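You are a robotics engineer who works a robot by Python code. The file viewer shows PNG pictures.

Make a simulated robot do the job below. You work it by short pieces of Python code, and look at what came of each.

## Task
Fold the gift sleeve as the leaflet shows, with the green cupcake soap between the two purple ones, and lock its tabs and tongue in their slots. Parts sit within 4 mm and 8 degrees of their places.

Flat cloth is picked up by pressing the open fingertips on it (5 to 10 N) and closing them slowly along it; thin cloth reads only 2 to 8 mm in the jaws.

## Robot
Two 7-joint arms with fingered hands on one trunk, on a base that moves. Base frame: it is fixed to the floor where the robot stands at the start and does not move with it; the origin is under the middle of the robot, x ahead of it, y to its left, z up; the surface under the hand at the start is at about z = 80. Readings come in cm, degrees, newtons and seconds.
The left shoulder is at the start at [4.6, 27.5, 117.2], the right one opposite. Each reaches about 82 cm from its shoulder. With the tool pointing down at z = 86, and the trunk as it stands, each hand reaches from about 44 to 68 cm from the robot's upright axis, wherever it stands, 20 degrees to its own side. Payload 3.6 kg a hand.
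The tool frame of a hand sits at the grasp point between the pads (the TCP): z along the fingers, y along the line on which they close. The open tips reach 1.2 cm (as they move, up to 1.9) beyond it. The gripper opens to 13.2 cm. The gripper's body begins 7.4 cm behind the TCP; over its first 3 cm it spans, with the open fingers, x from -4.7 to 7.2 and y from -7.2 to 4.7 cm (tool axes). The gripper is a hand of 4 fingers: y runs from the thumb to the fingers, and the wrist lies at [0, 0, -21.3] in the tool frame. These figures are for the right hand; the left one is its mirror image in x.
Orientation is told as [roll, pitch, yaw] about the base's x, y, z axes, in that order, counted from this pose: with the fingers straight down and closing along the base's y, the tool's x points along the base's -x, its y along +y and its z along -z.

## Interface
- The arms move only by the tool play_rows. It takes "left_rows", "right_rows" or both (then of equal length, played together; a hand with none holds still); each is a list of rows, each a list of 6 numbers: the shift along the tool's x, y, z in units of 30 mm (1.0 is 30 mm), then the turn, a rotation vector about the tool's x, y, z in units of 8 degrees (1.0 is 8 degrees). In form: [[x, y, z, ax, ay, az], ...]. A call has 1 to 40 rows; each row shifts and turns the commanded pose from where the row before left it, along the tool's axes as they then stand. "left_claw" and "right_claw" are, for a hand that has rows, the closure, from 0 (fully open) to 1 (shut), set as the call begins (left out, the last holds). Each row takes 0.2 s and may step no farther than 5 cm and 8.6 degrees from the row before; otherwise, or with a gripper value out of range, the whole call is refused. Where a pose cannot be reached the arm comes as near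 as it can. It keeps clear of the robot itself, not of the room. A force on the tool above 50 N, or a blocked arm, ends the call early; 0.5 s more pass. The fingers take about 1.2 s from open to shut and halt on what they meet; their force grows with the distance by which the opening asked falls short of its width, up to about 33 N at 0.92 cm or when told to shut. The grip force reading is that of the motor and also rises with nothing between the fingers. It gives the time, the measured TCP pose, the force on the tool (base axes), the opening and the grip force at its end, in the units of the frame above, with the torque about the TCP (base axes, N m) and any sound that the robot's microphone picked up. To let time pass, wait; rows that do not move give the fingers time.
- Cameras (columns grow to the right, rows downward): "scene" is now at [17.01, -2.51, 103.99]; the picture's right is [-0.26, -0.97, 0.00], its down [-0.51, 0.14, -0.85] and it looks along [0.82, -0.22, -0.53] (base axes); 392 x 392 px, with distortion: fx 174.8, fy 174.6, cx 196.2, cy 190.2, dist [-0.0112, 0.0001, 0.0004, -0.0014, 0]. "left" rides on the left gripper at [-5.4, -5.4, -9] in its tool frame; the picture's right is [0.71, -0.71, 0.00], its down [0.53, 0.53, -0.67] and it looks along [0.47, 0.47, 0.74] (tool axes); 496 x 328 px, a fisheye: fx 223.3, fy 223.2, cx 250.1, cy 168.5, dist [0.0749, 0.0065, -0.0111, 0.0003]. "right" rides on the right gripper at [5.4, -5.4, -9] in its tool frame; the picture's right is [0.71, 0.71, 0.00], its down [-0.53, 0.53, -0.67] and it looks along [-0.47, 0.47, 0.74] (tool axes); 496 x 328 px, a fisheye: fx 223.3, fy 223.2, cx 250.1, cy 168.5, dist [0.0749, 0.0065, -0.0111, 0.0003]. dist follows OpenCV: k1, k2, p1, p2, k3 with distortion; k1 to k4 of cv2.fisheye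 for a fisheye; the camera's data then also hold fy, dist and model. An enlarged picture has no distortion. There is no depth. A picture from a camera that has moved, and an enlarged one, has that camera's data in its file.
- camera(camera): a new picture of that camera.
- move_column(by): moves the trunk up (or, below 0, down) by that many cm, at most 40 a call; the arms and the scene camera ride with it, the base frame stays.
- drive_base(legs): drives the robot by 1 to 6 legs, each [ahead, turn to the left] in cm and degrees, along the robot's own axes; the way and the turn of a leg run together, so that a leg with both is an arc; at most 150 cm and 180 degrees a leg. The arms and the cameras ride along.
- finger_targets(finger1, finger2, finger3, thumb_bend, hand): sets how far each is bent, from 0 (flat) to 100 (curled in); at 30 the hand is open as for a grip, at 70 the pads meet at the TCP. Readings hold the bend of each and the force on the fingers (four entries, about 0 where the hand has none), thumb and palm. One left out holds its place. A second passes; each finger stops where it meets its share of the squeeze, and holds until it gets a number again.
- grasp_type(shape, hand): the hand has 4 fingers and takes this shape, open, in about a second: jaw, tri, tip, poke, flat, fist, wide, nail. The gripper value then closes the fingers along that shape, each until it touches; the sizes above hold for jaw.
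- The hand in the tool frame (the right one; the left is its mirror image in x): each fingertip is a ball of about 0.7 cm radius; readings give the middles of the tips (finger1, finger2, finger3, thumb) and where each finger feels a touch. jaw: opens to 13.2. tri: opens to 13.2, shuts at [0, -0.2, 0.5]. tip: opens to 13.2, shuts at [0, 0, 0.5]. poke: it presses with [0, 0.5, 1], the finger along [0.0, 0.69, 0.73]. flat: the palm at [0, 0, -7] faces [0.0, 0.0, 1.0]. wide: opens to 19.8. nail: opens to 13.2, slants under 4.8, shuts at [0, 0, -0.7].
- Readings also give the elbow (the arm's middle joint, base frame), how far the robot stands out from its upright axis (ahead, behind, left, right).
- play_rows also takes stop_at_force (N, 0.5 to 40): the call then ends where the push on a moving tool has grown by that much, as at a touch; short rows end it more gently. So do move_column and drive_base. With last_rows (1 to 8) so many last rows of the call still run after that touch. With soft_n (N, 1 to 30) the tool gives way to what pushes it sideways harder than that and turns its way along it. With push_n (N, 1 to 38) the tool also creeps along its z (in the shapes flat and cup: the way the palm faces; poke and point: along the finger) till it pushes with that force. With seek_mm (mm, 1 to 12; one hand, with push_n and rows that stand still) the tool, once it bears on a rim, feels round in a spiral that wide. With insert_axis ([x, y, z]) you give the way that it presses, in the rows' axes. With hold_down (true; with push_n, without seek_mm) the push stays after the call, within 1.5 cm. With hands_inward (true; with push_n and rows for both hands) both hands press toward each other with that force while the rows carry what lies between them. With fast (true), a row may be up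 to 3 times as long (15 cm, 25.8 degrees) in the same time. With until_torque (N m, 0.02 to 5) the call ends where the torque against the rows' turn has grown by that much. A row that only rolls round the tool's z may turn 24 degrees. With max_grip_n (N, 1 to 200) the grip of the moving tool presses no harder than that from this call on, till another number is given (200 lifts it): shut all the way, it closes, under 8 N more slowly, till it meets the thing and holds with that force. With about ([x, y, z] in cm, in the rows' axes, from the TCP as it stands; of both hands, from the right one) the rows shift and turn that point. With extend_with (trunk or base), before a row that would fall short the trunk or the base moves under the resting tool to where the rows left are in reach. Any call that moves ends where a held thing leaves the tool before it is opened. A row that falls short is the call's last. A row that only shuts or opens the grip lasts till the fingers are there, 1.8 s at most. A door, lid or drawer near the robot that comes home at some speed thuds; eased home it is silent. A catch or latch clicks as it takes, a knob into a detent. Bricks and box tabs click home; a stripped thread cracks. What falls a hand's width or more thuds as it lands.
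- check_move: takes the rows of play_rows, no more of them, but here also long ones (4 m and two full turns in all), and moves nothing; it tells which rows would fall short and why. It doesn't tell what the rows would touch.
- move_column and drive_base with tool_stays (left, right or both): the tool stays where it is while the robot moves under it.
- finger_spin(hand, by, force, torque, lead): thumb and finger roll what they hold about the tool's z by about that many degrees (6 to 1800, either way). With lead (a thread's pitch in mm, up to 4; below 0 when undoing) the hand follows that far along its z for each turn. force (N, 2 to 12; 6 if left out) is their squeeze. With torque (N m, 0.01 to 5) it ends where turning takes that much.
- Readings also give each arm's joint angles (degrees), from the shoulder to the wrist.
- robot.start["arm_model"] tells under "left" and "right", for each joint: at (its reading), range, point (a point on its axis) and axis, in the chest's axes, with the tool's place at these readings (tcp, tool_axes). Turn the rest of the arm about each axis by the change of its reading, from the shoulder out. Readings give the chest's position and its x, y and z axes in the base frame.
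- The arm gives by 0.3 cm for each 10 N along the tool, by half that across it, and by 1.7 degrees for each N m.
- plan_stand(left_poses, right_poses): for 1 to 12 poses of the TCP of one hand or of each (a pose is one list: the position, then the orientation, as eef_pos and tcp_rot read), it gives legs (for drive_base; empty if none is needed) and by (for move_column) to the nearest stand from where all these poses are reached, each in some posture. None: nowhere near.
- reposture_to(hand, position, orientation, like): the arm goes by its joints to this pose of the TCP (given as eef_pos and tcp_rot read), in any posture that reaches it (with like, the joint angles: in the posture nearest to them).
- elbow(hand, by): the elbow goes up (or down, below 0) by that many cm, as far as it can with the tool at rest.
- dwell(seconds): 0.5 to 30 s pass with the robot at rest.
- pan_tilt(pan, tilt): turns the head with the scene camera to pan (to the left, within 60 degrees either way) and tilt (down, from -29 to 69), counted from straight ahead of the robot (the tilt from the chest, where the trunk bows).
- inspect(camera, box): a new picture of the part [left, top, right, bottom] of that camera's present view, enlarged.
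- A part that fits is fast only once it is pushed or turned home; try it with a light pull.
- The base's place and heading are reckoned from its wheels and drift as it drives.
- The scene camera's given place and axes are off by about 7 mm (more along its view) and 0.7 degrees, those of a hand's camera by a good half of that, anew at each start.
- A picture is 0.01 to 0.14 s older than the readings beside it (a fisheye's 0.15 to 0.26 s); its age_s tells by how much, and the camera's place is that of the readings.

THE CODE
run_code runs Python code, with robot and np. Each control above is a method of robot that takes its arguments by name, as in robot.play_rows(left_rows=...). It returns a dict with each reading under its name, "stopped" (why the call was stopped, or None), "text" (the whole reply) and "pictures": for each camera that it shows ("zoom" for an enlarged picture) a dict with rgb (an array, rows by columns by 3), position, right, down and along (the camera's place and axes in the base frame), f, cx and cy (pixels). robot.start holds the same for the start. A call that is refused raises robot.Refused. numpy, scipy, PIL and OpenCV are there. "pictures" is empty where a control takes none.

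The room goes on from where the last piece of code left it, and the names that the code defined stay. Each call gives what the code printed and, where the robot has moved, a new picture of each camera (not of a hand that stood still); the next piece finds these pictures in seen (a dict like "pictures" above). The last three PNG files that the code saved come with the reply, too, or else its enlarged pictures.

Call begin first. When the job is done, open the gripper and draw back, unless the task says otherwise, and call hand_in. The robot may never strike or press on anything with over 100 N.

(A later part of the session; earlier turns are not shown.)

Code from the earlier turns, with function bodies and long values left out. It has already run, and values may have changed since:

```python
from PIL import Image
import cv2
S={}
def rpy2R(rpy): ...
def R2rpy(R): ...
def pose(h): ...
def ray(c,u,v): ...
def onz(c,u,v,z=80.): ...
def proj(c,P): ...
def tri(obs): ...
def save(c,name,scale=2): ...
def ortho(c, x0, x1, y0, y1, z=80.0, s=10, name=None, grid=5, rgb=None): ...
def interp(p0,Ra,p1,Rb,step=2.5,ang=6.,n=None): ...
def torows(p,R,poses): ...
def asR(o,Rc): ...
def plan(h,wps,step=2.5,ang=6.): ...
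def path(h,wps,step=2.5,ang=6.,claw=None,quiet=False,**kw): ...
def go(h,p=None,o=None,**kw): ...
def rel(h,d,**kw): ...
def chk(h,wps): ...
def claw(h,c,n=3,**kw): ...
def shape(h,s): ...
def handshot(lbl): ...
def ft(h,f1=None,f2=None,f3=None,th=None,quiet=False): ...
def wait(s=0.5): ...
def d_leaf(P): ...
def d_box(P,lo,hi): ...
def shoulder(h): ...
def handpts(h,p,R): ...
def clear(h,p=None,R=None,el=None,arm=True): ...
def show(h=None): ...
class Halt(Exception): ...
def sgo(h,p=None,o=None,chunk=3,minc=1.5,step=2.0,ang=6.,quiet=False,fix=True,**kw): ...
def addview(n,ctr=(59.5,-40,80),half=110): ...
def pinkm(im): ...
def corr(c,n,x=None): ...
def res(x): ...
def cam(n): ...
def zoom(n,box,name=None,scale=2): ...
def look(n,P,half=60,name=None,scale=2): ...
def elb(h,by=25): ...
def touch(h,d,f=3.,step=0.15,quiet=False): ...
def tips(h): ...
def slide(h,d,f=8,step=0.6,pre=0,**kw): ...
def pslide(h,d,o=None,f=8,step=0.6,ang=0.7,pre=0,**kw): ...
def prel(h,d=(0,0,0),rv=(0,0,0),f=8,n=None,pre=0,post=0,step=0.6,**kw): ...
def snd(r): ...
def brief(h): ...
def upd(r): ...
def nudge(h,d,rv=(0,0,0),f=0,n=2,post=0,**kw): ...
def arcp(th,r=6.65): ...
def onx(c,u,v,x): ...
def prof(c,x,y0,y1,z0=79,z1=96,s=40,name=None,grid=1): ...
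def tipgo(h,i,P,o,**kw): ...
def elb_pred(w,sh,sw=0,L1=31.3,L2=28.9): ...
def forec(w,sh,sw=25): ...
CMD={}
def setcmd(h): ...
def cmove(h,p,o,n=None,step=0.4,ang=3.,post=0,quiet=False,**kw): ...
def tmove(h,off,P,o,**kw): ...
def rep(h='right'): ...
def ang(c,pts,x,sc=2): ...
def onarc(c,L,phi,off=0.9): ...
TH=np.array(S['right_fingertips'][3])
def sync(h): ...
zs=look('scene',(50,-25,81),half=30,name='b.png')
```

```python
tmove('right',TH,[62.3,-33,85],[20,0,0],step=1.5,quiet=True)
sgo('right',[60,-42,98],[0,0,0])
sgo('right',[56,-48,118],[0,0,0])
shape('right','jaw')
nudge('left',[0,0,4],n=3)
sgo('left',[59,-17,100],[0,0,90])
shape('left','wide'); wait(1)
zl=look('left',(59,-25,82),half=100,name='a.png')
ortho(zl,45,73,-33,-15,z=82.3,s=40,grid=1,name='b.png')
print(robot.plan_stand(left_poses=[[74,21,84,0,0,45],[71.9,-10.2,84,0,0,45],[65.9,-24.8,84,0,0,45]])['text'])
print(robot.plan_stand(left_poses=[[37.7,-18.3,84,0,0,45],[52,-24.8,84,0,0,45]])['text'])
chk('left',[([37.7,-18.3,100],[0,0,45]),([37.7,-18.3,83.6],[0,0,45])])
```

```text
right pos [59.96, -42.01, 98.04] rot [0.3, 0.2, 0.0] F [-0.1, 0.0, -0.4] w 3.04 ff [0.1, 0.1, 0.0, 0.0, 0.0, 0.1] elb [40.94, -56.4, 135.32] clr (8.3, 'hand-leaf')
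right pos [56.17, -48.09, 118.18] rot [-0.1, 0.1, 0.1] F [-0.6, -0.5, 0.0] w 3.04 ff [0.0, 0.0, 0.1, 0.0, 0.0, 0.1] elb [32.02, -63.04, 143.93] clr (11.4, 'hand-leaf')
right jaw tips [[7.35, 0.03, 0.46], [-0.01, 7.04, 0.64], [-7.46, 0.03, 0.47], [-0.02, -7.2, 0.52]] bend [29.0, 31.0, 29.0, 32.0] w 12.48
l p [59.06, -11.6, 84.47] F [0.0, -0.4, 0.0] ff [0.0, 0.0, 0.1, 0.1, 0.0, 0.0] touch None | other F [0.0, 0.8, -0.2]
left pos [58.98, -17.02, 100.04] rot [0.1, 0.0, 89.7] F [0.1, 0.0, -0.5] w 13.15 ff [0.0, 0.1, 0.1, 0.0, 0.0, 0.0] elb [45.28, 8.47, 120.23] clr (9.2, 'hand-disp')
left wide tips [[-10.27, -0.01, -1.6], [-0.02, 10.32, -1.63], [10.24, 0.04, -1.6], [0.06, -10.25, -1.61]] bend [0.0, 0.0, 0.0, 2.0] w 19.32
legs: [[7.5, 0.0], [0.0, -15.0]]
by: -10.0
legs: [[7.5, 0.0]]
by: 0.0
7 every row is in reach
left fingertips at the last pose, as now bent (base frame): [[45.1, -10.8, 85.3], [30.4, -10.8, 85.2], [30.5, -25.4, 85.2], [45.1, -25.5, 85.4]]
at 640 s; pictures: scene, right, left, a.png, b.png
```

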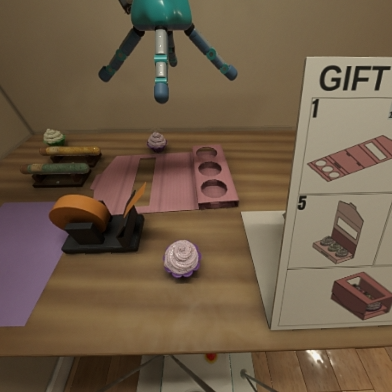

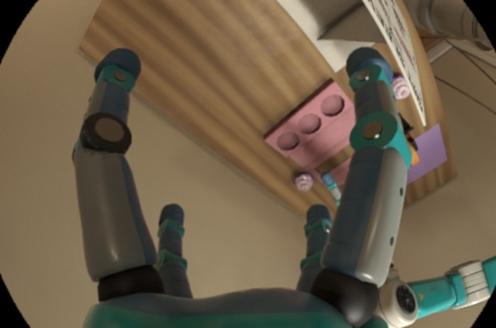

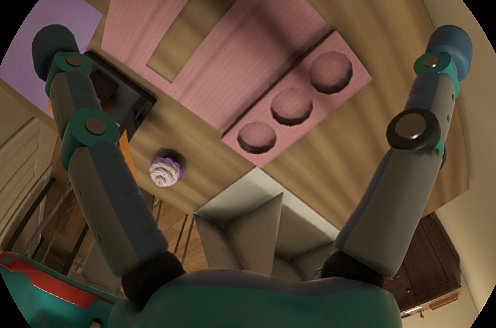

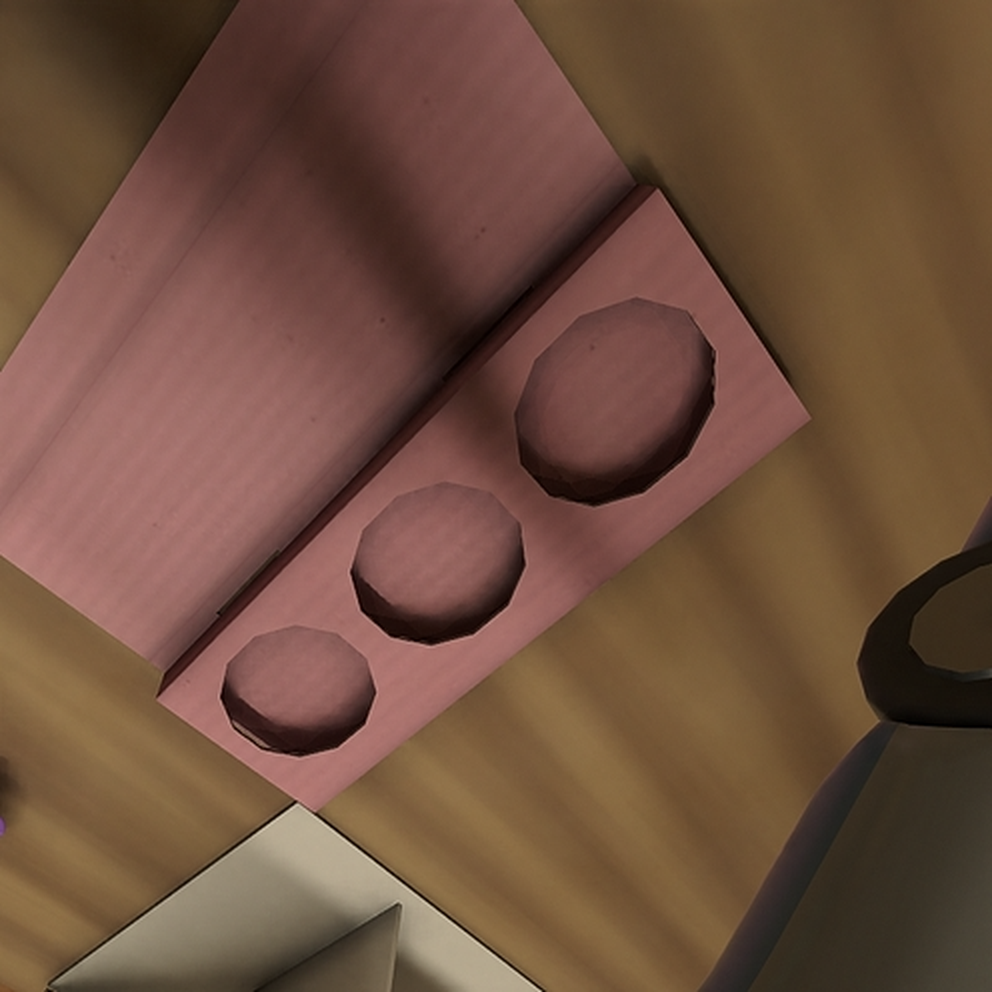

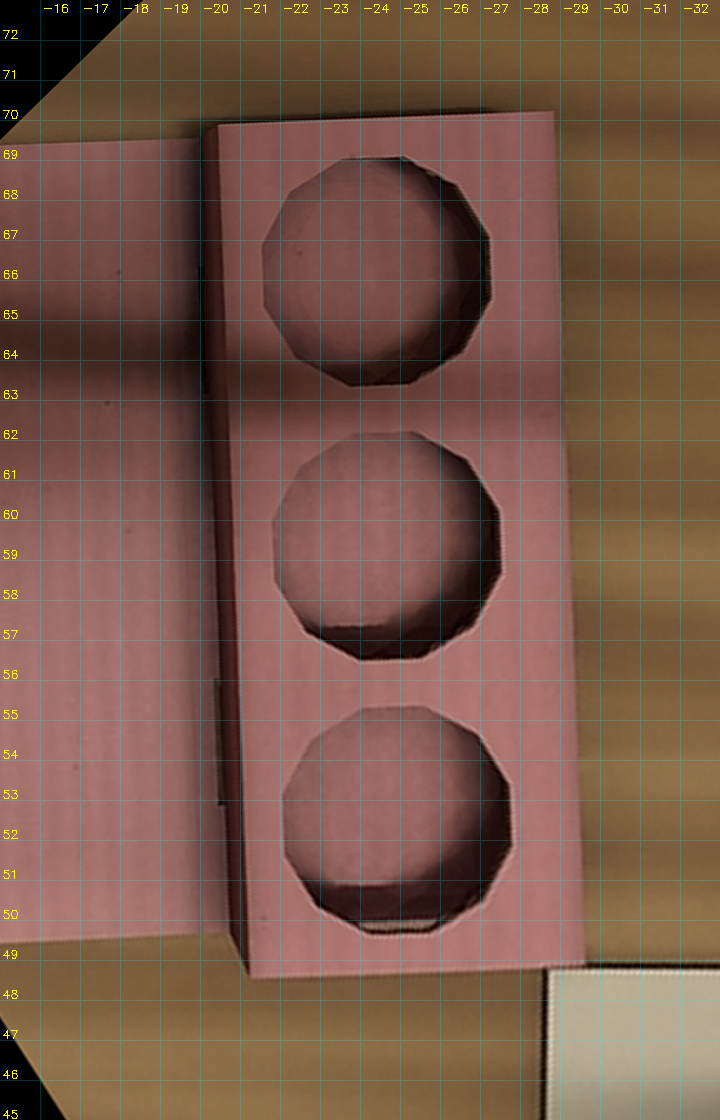

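```python
import inspect as _ins
brief('left'); brief('right')
print(S.keys())
cam('scene'); cam('left')
```

```text
l p [58.99, -17.01, 100.03] F [-0.8, 0.4, 0.7] ff [0.1, 0.0, 0.0, 0.0, 0.0, 0.1] touch None | other F [-0.3, -0.1, -0.7]
r p [56.15, -47.98, 117.96] F [-0.3, -0.1, -0.7] ff [0.0, 0.0, 0.1, 0.0, 0.0, 0.1] touch None | other F [-0.8, 0.4, 0.7]
dict_keys(['stopped', 'time', 'left_eef_pos', 'left_tcp_rot', 'left_contact_force', 'left_torque', 'left_grip_width', 'left_grip_force', 'left_shape', 'left_bend', 'left_finger forces', 'left_fingertips', 'left_joint angles', 'left_elbow', 'right_eef_pos', 'right_tcp_rot', 'right_contact_force', 'right_torque', 'right_grip_width', 'right_grip_force', 'right_shape', 'right_bend', 'right_finger forces', 'right_fingertips', 'right_joint angles', 'right_elbow', 'trunk travel left (down, up)', 'robot x, y, heading', 'stands out', 'chest position', 'chest axes', 'head pan, tilt', "right joints allow a turn about the tool's z of", "left joints allow a turn about the tool's z of", 'left_mean force', 'right_mean force', 'the left forearm leant on something, up to 25 N', 'stops so far', 'stopped in row 4 (left hand)', 'the left forearm leant on something, up to 5 N', 'the left forearm leant on something, up to 6 N', 'the left forearm leant on something, up to 4 N', 'cut short', 'right hand out of reach, approached as far as the arm can', 'stopped in row 20 (right hand)', 'stopped in row 18 (right hand)', 'stopped in row 19 (right hand)', 'stopped in row 17 (left hand)', 'left_still pressing with', 'stopped in row 16 (right hand)', 'stopped in row 1 (right hand)', 'stopped in row 12 (right hand)', 'stopped in row 15 (left hand)', 'stopped in row 13 (right hand)', 'stopped in row 3 (left hand)', 'stopped in row 11 (left hand)', 'stopped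 in row 2 (right hand)', 'heard'])
at 640 s; pictures: none, as the robot has not moved
```

```python
cs=cam('scene'); cl=cam('left'); cr=cam('right')
save(cs,'s.png',2); save(cl,'l.png',2); save(cr,'r.png',2)
print(S['robot x, y, heading'],S['chest position'],S['trunk travel left (down, up)'],S['stands out'])
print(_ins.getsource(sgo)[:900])
```

```text
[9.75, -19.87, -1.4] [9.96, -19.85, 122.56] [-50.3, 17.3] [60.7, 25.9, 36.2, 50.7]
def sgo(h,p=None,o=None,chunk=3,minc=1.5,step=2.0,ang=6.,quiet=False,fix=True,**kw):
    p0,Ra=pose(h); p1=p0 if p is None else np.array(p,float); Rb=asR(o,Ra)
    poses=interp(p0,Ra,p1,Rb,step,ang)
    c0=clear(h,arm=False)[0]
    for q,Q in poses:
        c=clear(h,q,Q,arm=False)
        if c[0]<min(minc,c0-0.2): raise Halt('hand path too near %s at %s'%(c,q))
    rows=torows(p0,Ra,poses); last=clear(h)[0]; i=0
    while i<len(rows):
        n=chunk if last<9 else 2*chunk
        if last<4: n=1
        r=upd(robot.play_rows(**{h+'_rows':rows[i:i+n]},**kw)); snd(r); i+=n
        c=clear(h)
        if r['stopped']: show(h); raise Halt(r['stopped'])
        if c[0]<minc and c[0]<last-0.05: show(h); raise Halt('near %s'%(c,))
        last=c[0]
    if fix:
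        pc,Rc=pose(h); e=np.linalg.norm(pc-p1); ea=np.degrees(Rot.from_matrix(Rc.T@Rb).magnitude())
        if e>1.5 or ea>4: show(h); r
at 640 s; pictures: s.png, l.png, r.png
```

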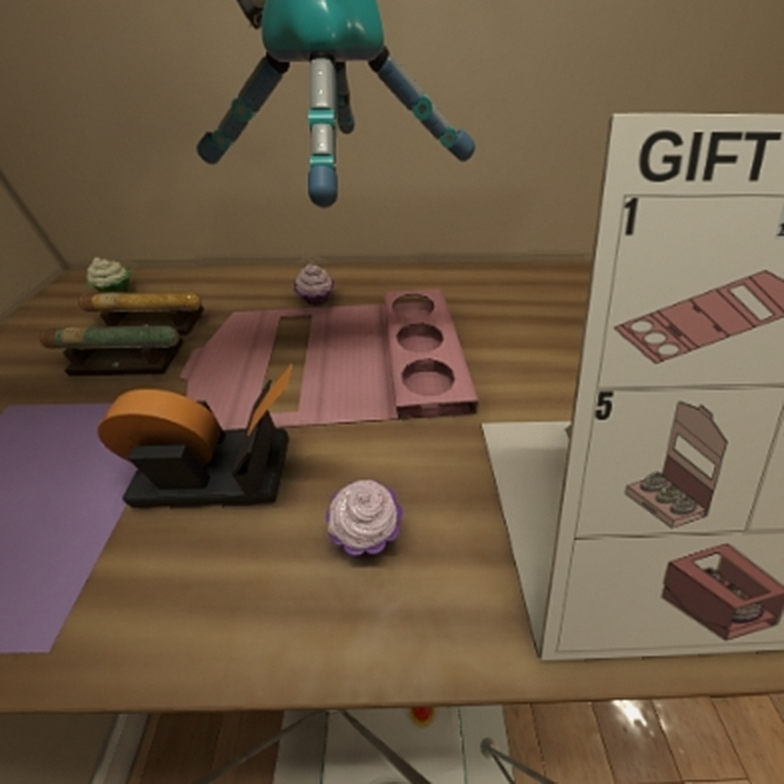

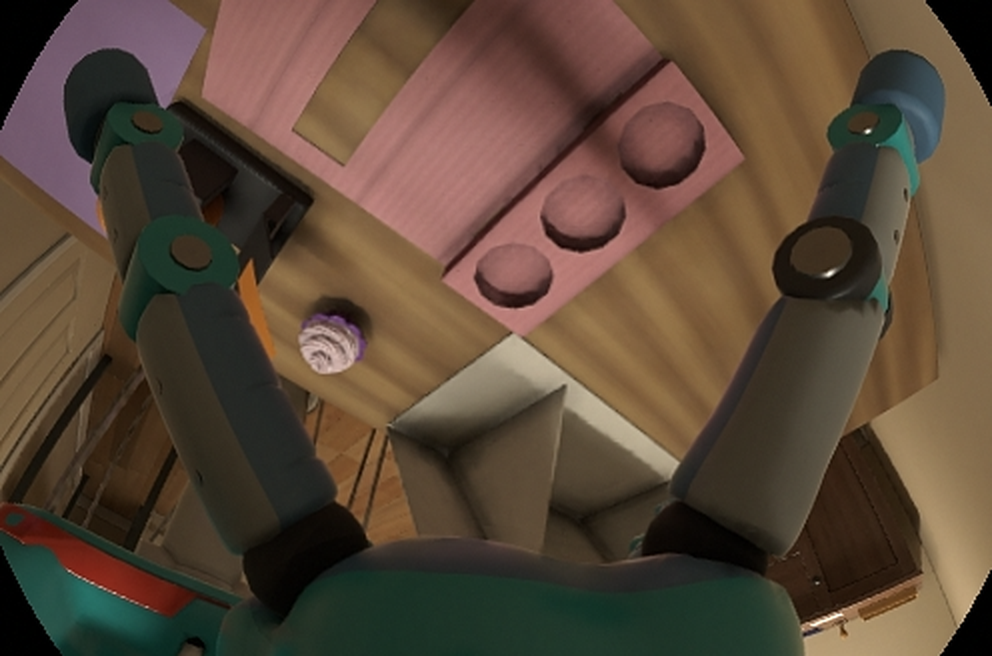

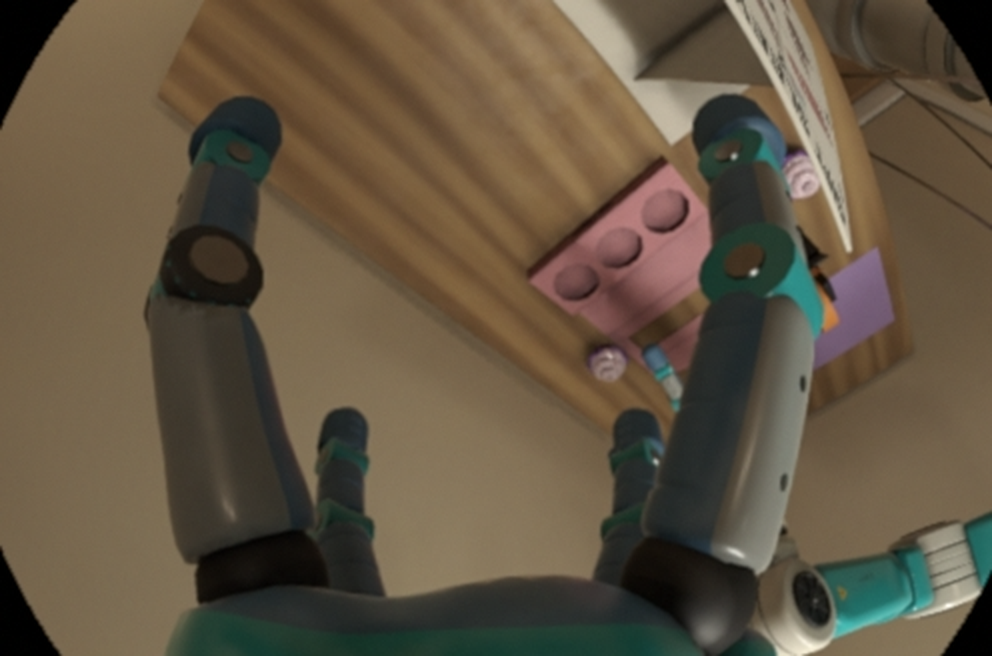

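```python
shape('left','jaw')
print(S["left joints allow a turn about the tool's z of"], S['left_joint angles'])
chk('left',[((45,-19,100),(0,0,0)),((37.7,-18.3,100),(0,0,0)),((37.7,-18.3,83.5),(0,0,0)),((37.7,-18.3,95),(0,0,0)),((52.5,-24.9,95),(0,0,45)),((52.5,-24.9,83.6),(0,0,45))])
chk('left',[((45,-19,100),(0,0,90)),((37.7,-18.3,100),(0,0,90)),((37.7,-18.3,83.5),(0,0,90)),((37.7,-18.3,95),(0,0,90)),((52.5,-24.9,95),(0,0,45)),((52.5,-24.9,83.6),(0,0,45))])
z=look('scene',(37.7,-18.3,83),33,'z1.png',2)
z2=look('left',(37.7,-18.3,83),42,'z2.png',2)
```

```text
left jaw tips [[-7.07, -0.05, 0.69], [0.0, 7.05, 0.77], [7.36, 0.0, 0.49], [-0.02, -7.36, 0.46]] bend [30.0, 30.0, 29.0, 14.0] w 13.17
[240.0, -110.0] [79.9, 22.5, -65.0, 75.5, -100.0, 94.3, 67.8]
18 every row is in reach
left fingertips at the last pose, as now bent (base frame): [[57.6, -19.8, 82.9], [47.5, -19.8, 82.9], [47.3, -30.0, 83.1], [57.7, -30.0, 83.1]]
15 every row is in reach
left fingertips at the last pose, as now bent (base frame): [[57.6, -19.8, 82.9], [47.5, -19.8, 82.9], [47.3, -30.0, 83.1], [57.8, -30.0, 83.1]]
at 641 s; pictures: scene, left, z1.png, z2.png
```

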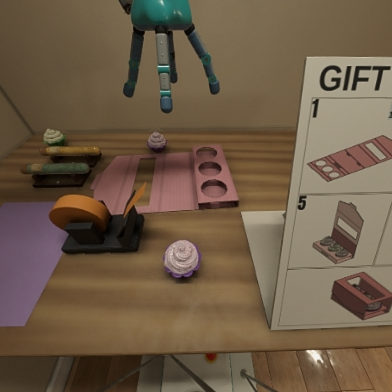

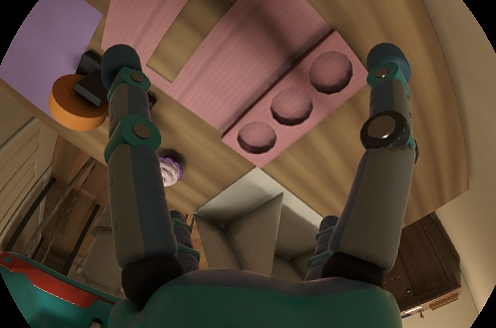

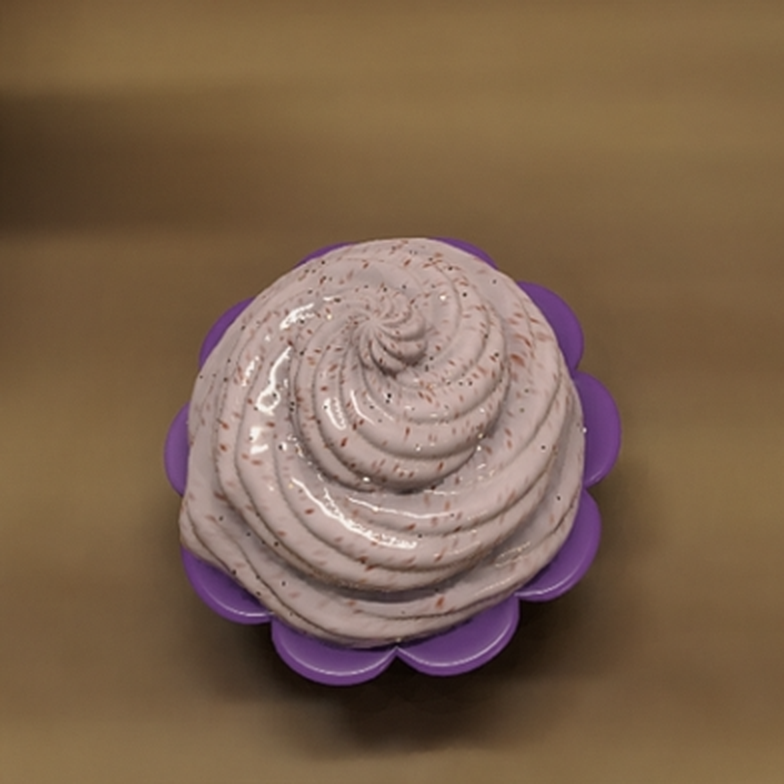

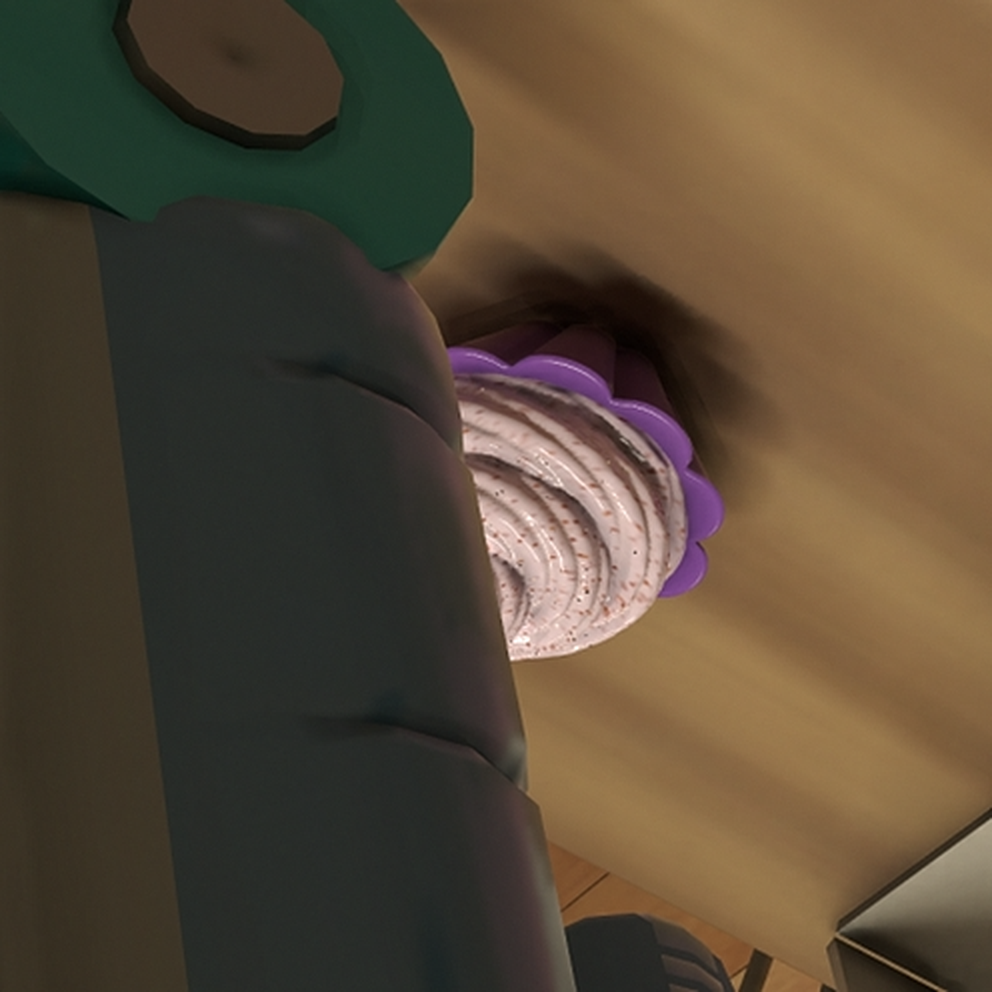

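```python
sgo('left',(50,-19,103),(0,0,45))
sgo('left',(37.7,-18.3,100),(0,0,0))
claw('left',0.3)
print(tips('left'))
c1=look('left',(37.7,-18.3,82.7),45,'z1.png',2)
print(proj(c1,[(37.7,-18.3,82.7)]))
def circ(c,P,r,name,scale=2,extra=()):
    im=cv2.resize(c['rgb'],None,fx=scale,fy=scale,interpolation=cv2.INTER_CUBIC).copy()
    for (PP,rr,col) in [(P,r,(0,255,0))]+list(extra):
        t=np.linspace(0,2*np.pi,48,endpoint=False)
        pts=np.array(PP)+np.stack([rr*np.cos(t),rr*np.sin(t),0*t],1)
        for u,v in proj(c,pts): cv2.circle(im,(int((u+.5)*scale),int((v+.5)*scale)),2,col,-1)
        u,v=proj(c,[PP])[0]; cv2.drawMarker(im,(int((u+.5)*scale),int((v+.5)*scale)),col,0,12,1)
    Image.fromarray(im).save(name)
circ(c1,(37.7,-18.3,82.7),2.85,'z1.png',extra=[((37.7,-18.3,86),0.2,(255,255,0)),((37.7,-18.3,80),1.8,(0,255,255))])
```

```text
left pos [49.96, -19.05, 102.91] rot [0.1, -0.1, 45.0] F [0.4, -1.2, 0.1] w 13.14 ff [0.0, 0.0, 0.1, 0.1, 0.0, 0.0] elb [45.89, 9.63, 121.2] clr (6.0, 'hand-leaf')
left pos [37.75, -18.38, 99.91] rot [-0.3, 0.0, 0.1] F [0.7, -0.4, -0.4] w 13.14 ff [0.0, 0.0, 0.0, 0.0, 0.0, 0.0] elb [45.24, 9.41, 118.52] clr (3.9, 'hand-leaf')
left pos [37.75, -18.39, 99.91] rot [-0.3, 0.1, 0.1] F [-1.0, -0.6, 0.1] w 9.05 ff [0.0, 0.1, 0.0, 0.0, 0.1, 0.0] elb [45.24, 9.41, 118.52] clr (4.6, 'hand-leaf')
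[[ 42.96 -18.34  99.31]
 [ 37.77 -13.12  99.32]
 [ 32.4  -18.37  99.47]
 [ 37.71 -23.72  99.46]]
[[252.39 273.79]]
at 651 s; pictures: scene, left, z1.png
```

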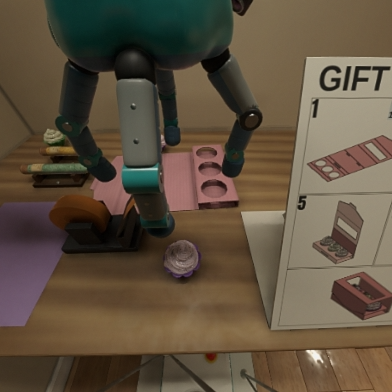

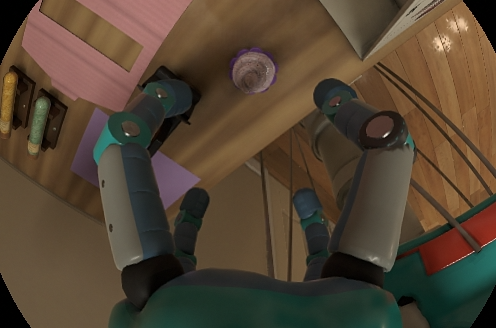

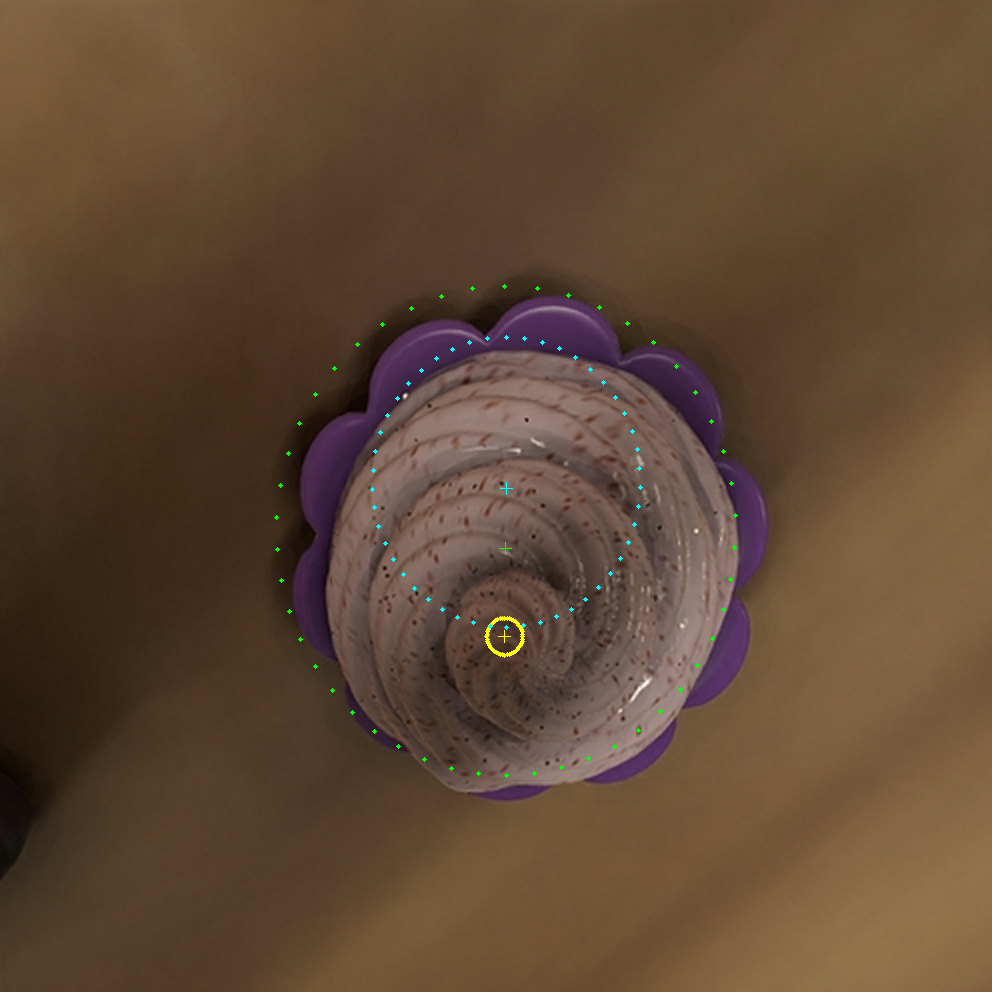

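```python
def fitc(c,pts,z,scale=2):
    P=np.array([onz(c,u/scale-.25,v/scale-.25,z) for u,v in pts])[:,:2]
    A=np.c_[2*P,np.ones(len(P))]; b=(P**2).sum(1); s=np.linalg.lstsq(A,b,rcond=None)[0]
    r=np.sqrt(s[2]+s[0]**2+s[1]**2); print('centre',s[:2].round(2),'r',round(r,2),'res',(np.linalg.norm(P-s[:2],axis=1)-r).round(2)); return s[:2]
pts=[(415,328),(565,297),(695,368),(766,510),(743,665),(652,766),(510,800),(365,730),(294,600),(308,452)]
pc=fitc(c1,pts,82.7)
sgo('left',(pc[0],pc[1],91),(0,0,0))
c2=look('left',(pc[0],pc[1],82.7),55,'z1.png',2)
circ(c2,(pc[0],pc[1],82.7),2.93,'z1.png',extra=[((pc[0],pc[1],86),0.2,(255,255,0)),((pc[0],pc[1],80),1.8,(0,255,255))])
```

```text
centre [ 37.32 -18.35] r 2.98 res [-0.    0.01 -0.03 -0.    0.02  0.01 -0.01 -0.03  0.02  0.02]
Traceback (most recent call last):
  File "code92", line 7, in <module>
    sgo('left',(pc[0],pc[1],91),(0,0,0))
    ~~~^^^^^^^^^^^^^^^^^^^^^^^^^^^^^^^^^
  File "code16", line 48, in sgo
    if c[0]<min(minc,c0-0.2): raise Halt('hand path too near %s at %s'%(c,q))
                              ^^^^^^^^^^^^^^^^^^^^^^^^^^^^^^^^^^^^^^^^^^^^^^^
Halt: hand path too near (1.3, 'hand-disp') at [ 37.49 -18.36  94.56]
at 651 s; pictures: none, as the robot has not moved
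```

```python
sgo('left',(pc[0]-1,pc[1],102),(0,0,0))
shape('left','wide') if False else None
d1=look('scene',(42,-10,87),45,'z1.png',2)
d2=look('left',(42,-10,87),60,'z2.png',2)
```

```text
left pos [36.33, -18.4, 102.06] rot [0.1, -0.1, -0.1] F [-0.1, 0.6, -0.6] w 9.08 ff [0.1, 0.0, 0.0, 0.0, 0.0, 0.0] elb [45.39, 8.84, 119.79] clr (5.8, 'hand-leaf')
at 651 s; pictures: scene, left, z1.png, z2.png
```

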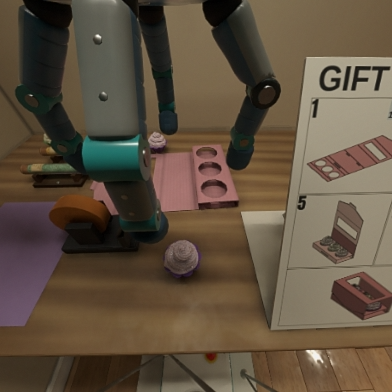

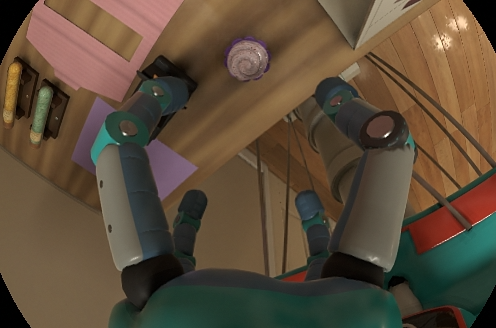

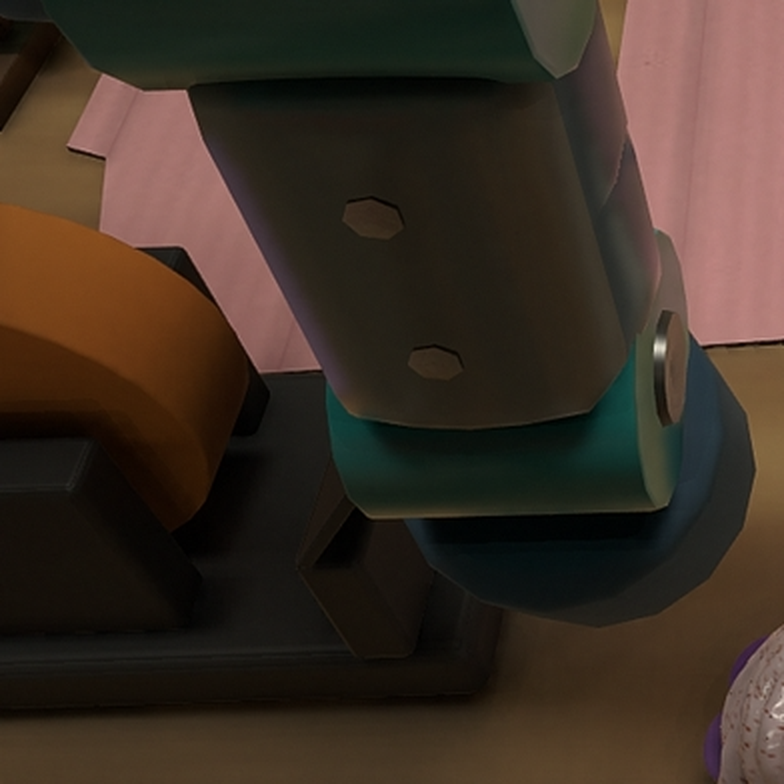

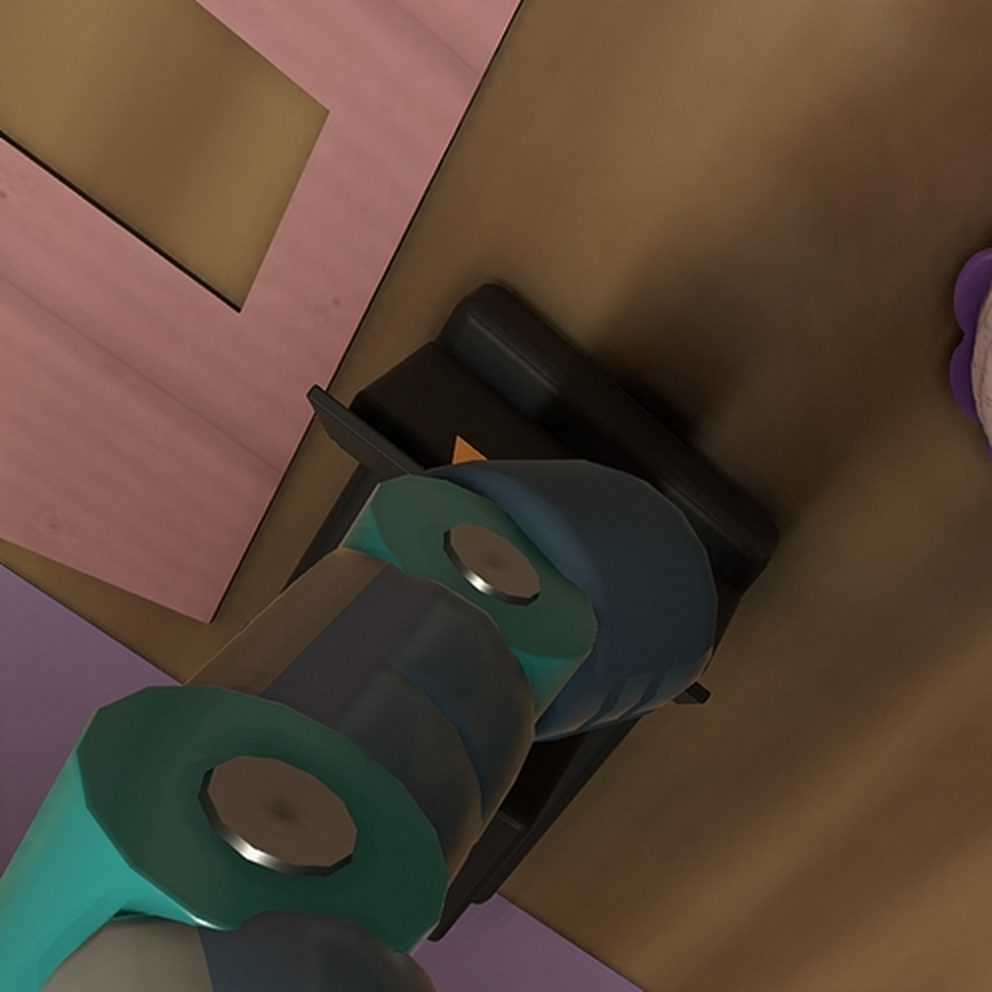

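```python
print(tri([(cs,292/2,366/2),(cl,252/2,260/2)]))
print(tri([(cs,287/2,391/2),(cl,275/2,360/2)]))
print(tri([(d2,458/2,435/2),(cs,292/2,366/2)]))
print(onz(d2,492/2,283/2,80.5),onz(d2,779/2,537/2,80.5))
print(tri([(d2,315/2,387/2),(cs,275/2,410/2)]))
im=Image.fromarray(cs['rgb']).crop((100,165,170,260)).resize((700,950),Image.BICUBIC); im.save('z1.png')
im=Image.fromarray(cl['rgb']).crop((90,80,180,200)).resize((720,960),Image.BICUBIC); im.save('z2.png')
```

```text
(array([ 46.95, -11.16,  89.67]), [1.32, 1.32])
(array([ 42.26, -13.82,  91.6 ]), [0.44, 0.44])
(array([ 44.06, -13.52,  92.23]), [0.01, 0.01])
[ 46.39 -10.36  80.5 ] [ 39.49 -10.28  80.5 ]
(array([46.98, -9.23, 84.57]), [0.76, 0.76])
at 651 s; pictures: z1.png, z2.png
```

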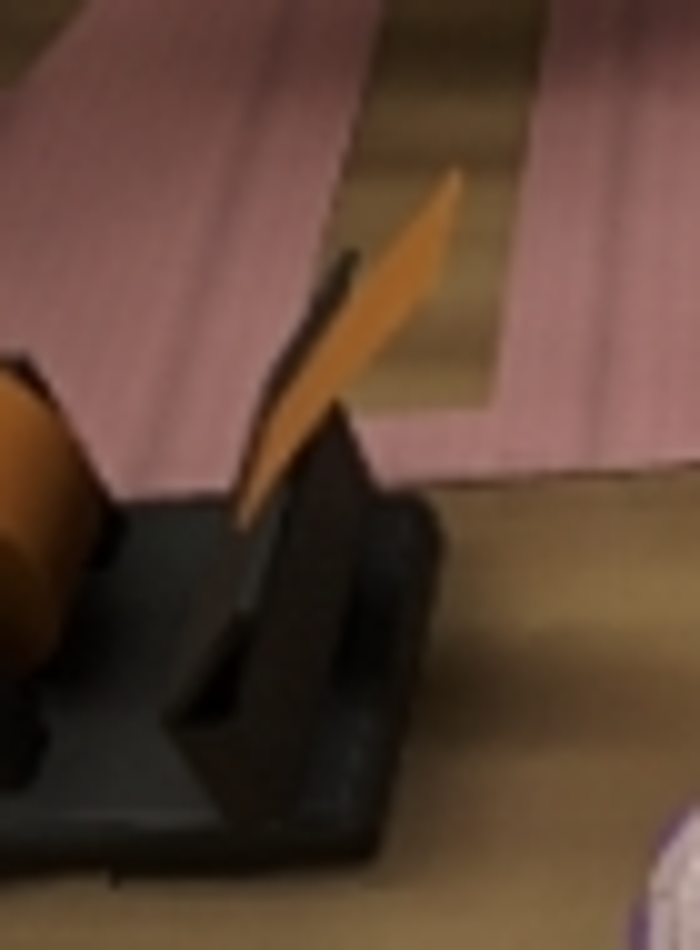

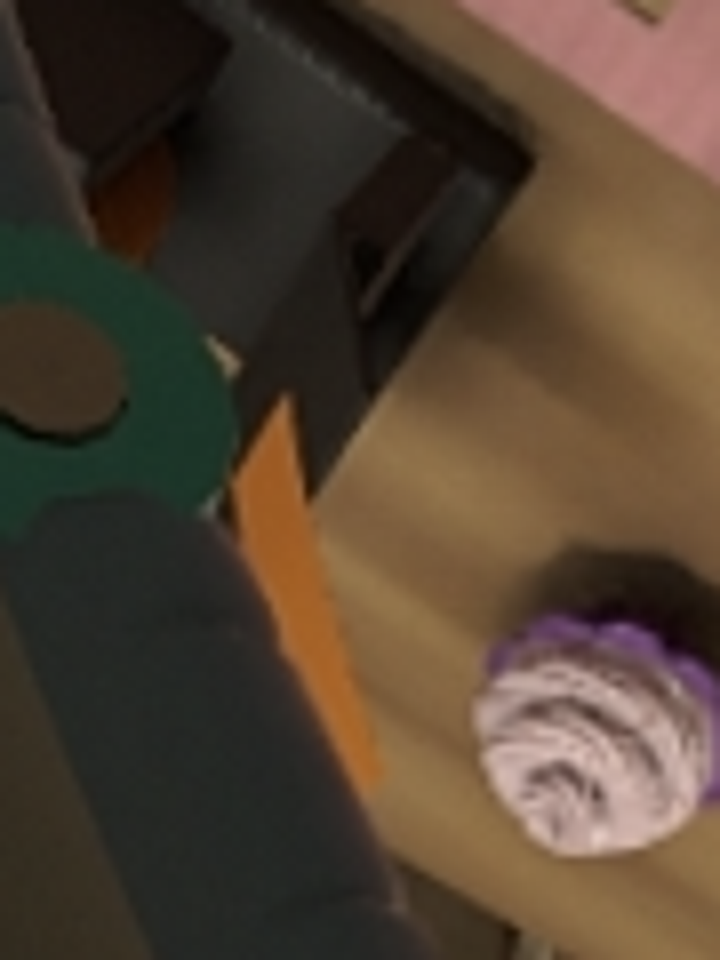

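```python
def d_disp(P):
    return np.minimum.reduce([d_box(P,[39,-10.8,80],[46.6,4,89]),d_box(P,[41.5,-13.7,90],[44.3,-10,92.4]),d_box(P,[41.5,-12.2,86],[44.3,-9,90])])
def clear(h,p=None,R=None,el=None,arm=True):
    if p is None: p,R=pose(h)
    if el is None: el=np.array(S[h+'_elbow'])
    w=p+R@[0,0,-21.3]; sh=shoulder(h)
    parts={'hand':handpts(h,p,R)}
    if arm: parts.update({'fore':[(w+(el-w)*t,4.6+1.0*t) for t in np.linspace(0,1,12)],'upper':[(el+(sh-el)*t,5.8) for t in np.linspace(0,1,10)]})
    out={}
    for k,v in parts.items():
        P=np.array([a for a,b in v]); r=np.array([b for a,b in v])
        out[k+'-leaf']=(d_leaf(P)-r).min(); out[k+'-wall']=min((84-P[:,0]-r).min(),(37.5-P[:,1]-r).min())
        out[k+'-disp']=(d_disp(P)-r).min(); out[k+'-rack']=(d_box(P,[56,5,80],[70,22,86.5])-r).min()
    k=min(out,key=out.get); return round(float(out[k]),1),k
for yw in (0,20,45,60):
    print(yw,[clear('left',np.array([pc[0],pc[1],z]),rpy2R([0,0,yw]),arm=False) for z in (96,93,90,87,83.6)])
claw('left',0.38)
for yw in (0,20,45,60):
    print(yw,[clear('left',np.array([pc[0],pc[1],z]),rpy2R([0,0,yw]),arm=False) for z in (96,93,90,87,83.6)])
```

```text
0 [(4.1, 'hand-leaf'), (3.3, 'hand-disp'), (2.0, 'hand-disp'), (2.0, 'hand-disp'), (1.7, 'hand-disp')]
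20 [(3.3, 'hand-disp'), (2.0, 'hand-disp'), (2.0, 'hand-disp'), (1.9, 'hand-disp'), (1.7, 'hand-disp')]
45 [(2.4, 'hand-disp'), (0.3, 'hand-disp'), (0.4, 'hand-disp'), (0.1, 'hand-disp'), (1.5, 'hand-disp')]
60 [(2.6, 'hand-disp'), (0.8, 'hand-disp'), (0.8, 'hand-disp'), (0.6, 'hand-disp'), (0.7, 'hand-disp')]
left pos [36.35, -18.4, 102.05] rot [0.1, 0.0, 0.0] F [-0.8, -0.3, 0.0] w 8.04 ff [0.0, 0.0, 0.0, 0.0, 0.0, 0.1] elb [45.39, 8.84, 119.79] clr (5.8, 'hand-leaf')
0 [(4.1, 'hand-leaf'), (3.4, 'hand-disp'), (2.6, 'hand-disp'), (2.2, 'hand-disp'), (1.7, 'hand-disp')]
20 [(3.6, 'hand-disp'), (2.3, 'hand-disp'), (2.1, 'hand-disp'), (2.0, 'hand-disp'), (1.7, 'hand-disp')]
45 [(2.7, 'hand-disp'), (0.8, 'hand-disp'), (0.5, 'hand-disp'), (0.2, 'hand-disp'), (1.7, 'hand-disp')]
60 [(2.9, 'hand-disp'), (1.1, 'hand-disp'), (0.9, 'hand-disp'), (0.7, 'hand-disp'), (0.7, 'hand-disp')]
at 653 s; pictures: scene, left
```

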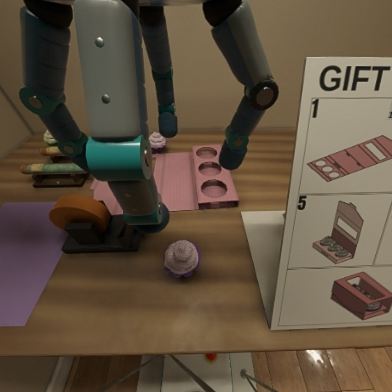

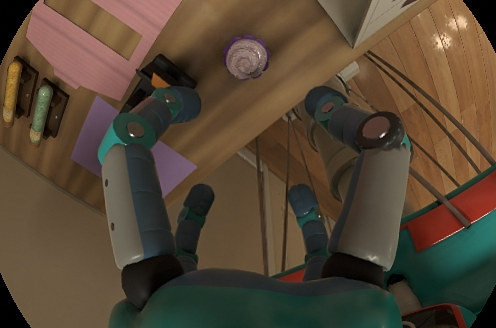

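```python
sgo('left',(pc[0]-0.5,pc[1]-0.5,93),(0,0,0))
sgo('left',(pc[0],pc[1],88),(0,0,0))
c2=look('left',(pc[0],pc[1],82.7),70,'z1.png',2)
circ(c2,(pc[0],pc[1],82.7),2.95,'z1.png',extra=[((pc[0],pc[1],86),0.2,(255,255,0)),((pc[0],pc[1],80),1.8,(0,255,255))])
look('scene',(40,-16,88),70,'z2.png',2);
```

```text
left pos [36.88, -18.77, 93.05] rot [0.3, 0.1, -0.1] F [0.1, 0.2, 0.2] w 8.07 ff [0.0, 0.1, 0.0, 0.1, 0.0, 0.0] elb [44.24, 9.02, 114.64] clr (3.6, 'hand-leaf')
left pos [37.29, -18.32, 87.9] rot [-0.3, -0.4, 0.1] F [0.3, -0.3, 0.7] w 8.07 ff [0.0, 0.1, 0.0, 0.1, 0.0, 0.1] elb [43.44, 9.76, 112.16] clr (2.5, 'hand-disp')
at 657 s; pictures: scene, left, z1.png, z2.png
```

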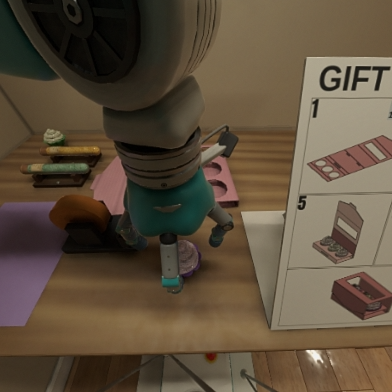

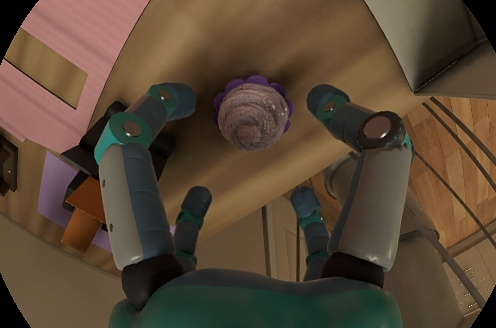

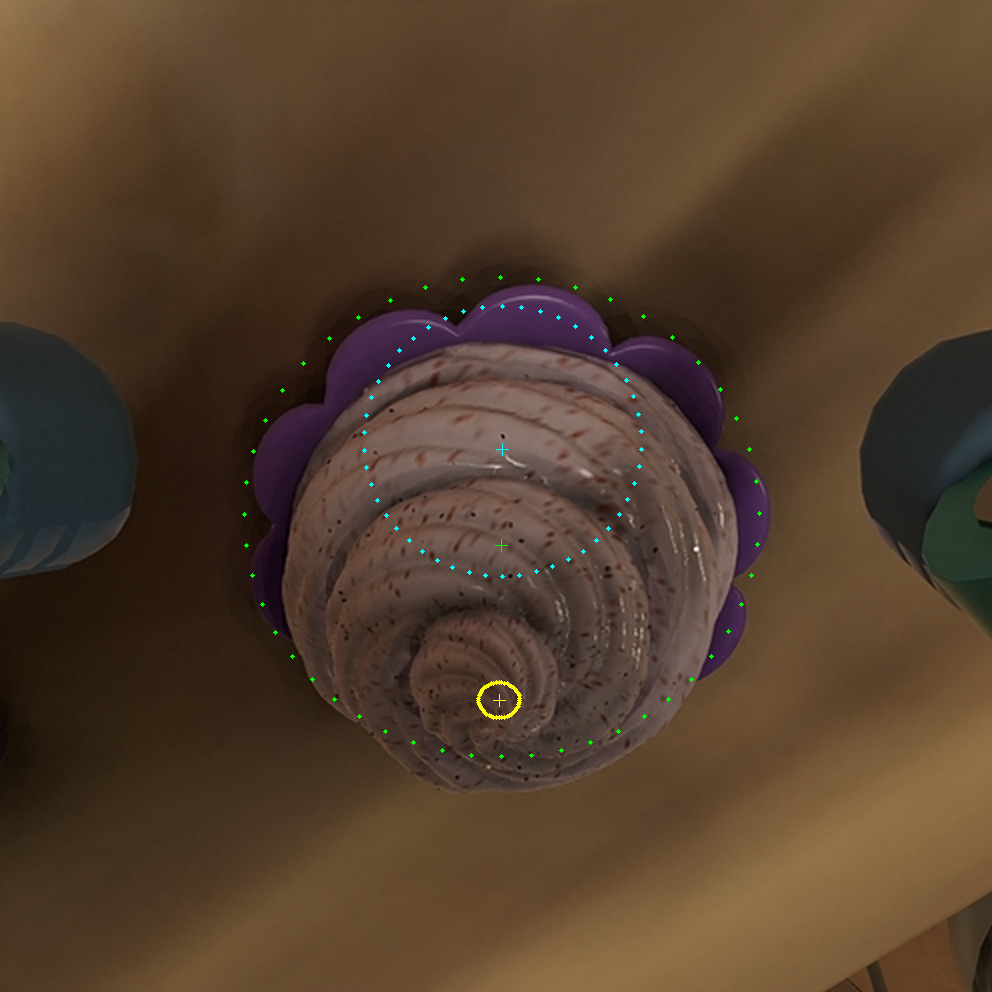

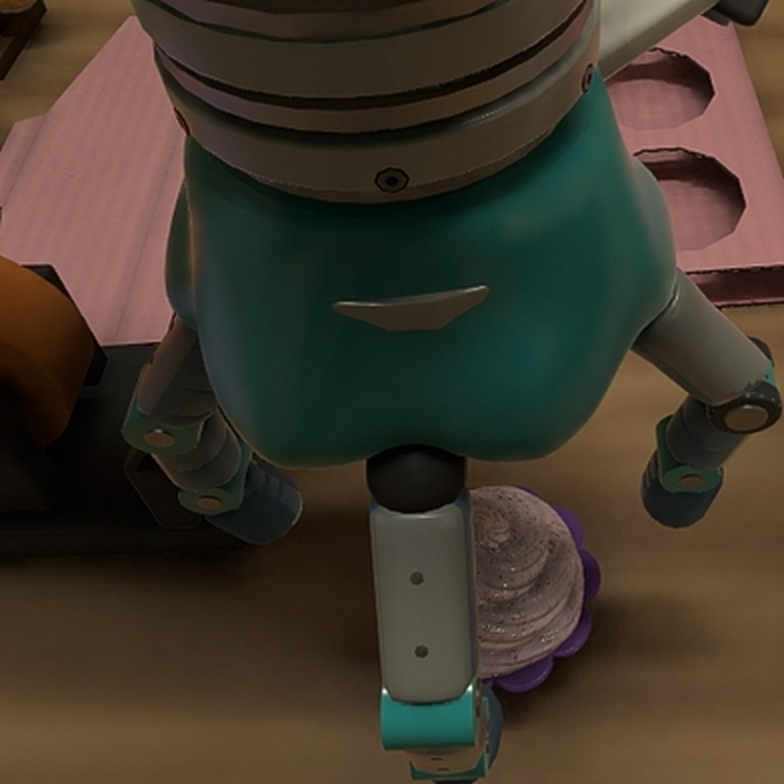

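```python
pc=pc+np.array([-0.08,-0.02])
p,R=pose('left')
r=upd(robot.play_rows(left_rows=torows(p,R,interp(p,R,np.array([pc[0],pc[1],83.2]),rpy2R([0,0,0]),n=12))+[[0]*6],stop_at_force=4)); snd(r); show('left'); print(r['stopped'])
print(tips('left'))
```

```text
left pos [37.26, -18.37, 83.17] rot [0.2, 0.1, -0.2] F [0.1, 0.0, 0.0] w 8.07 ff [0.1, 0.1, 0.1, 0.0, 0.1, 0.0] elb [42.71, 9.29, 110.06] clr (1.7, 'hand-disp')
None
[[ 41.92 -18.39  82.67]
 [ 37.31 -13.71  82.73]
 [ 32.46 -18.34  82.69]
 [ 37.22 -23.07  82.66]]
at 659 s; pictures: scene, left
```

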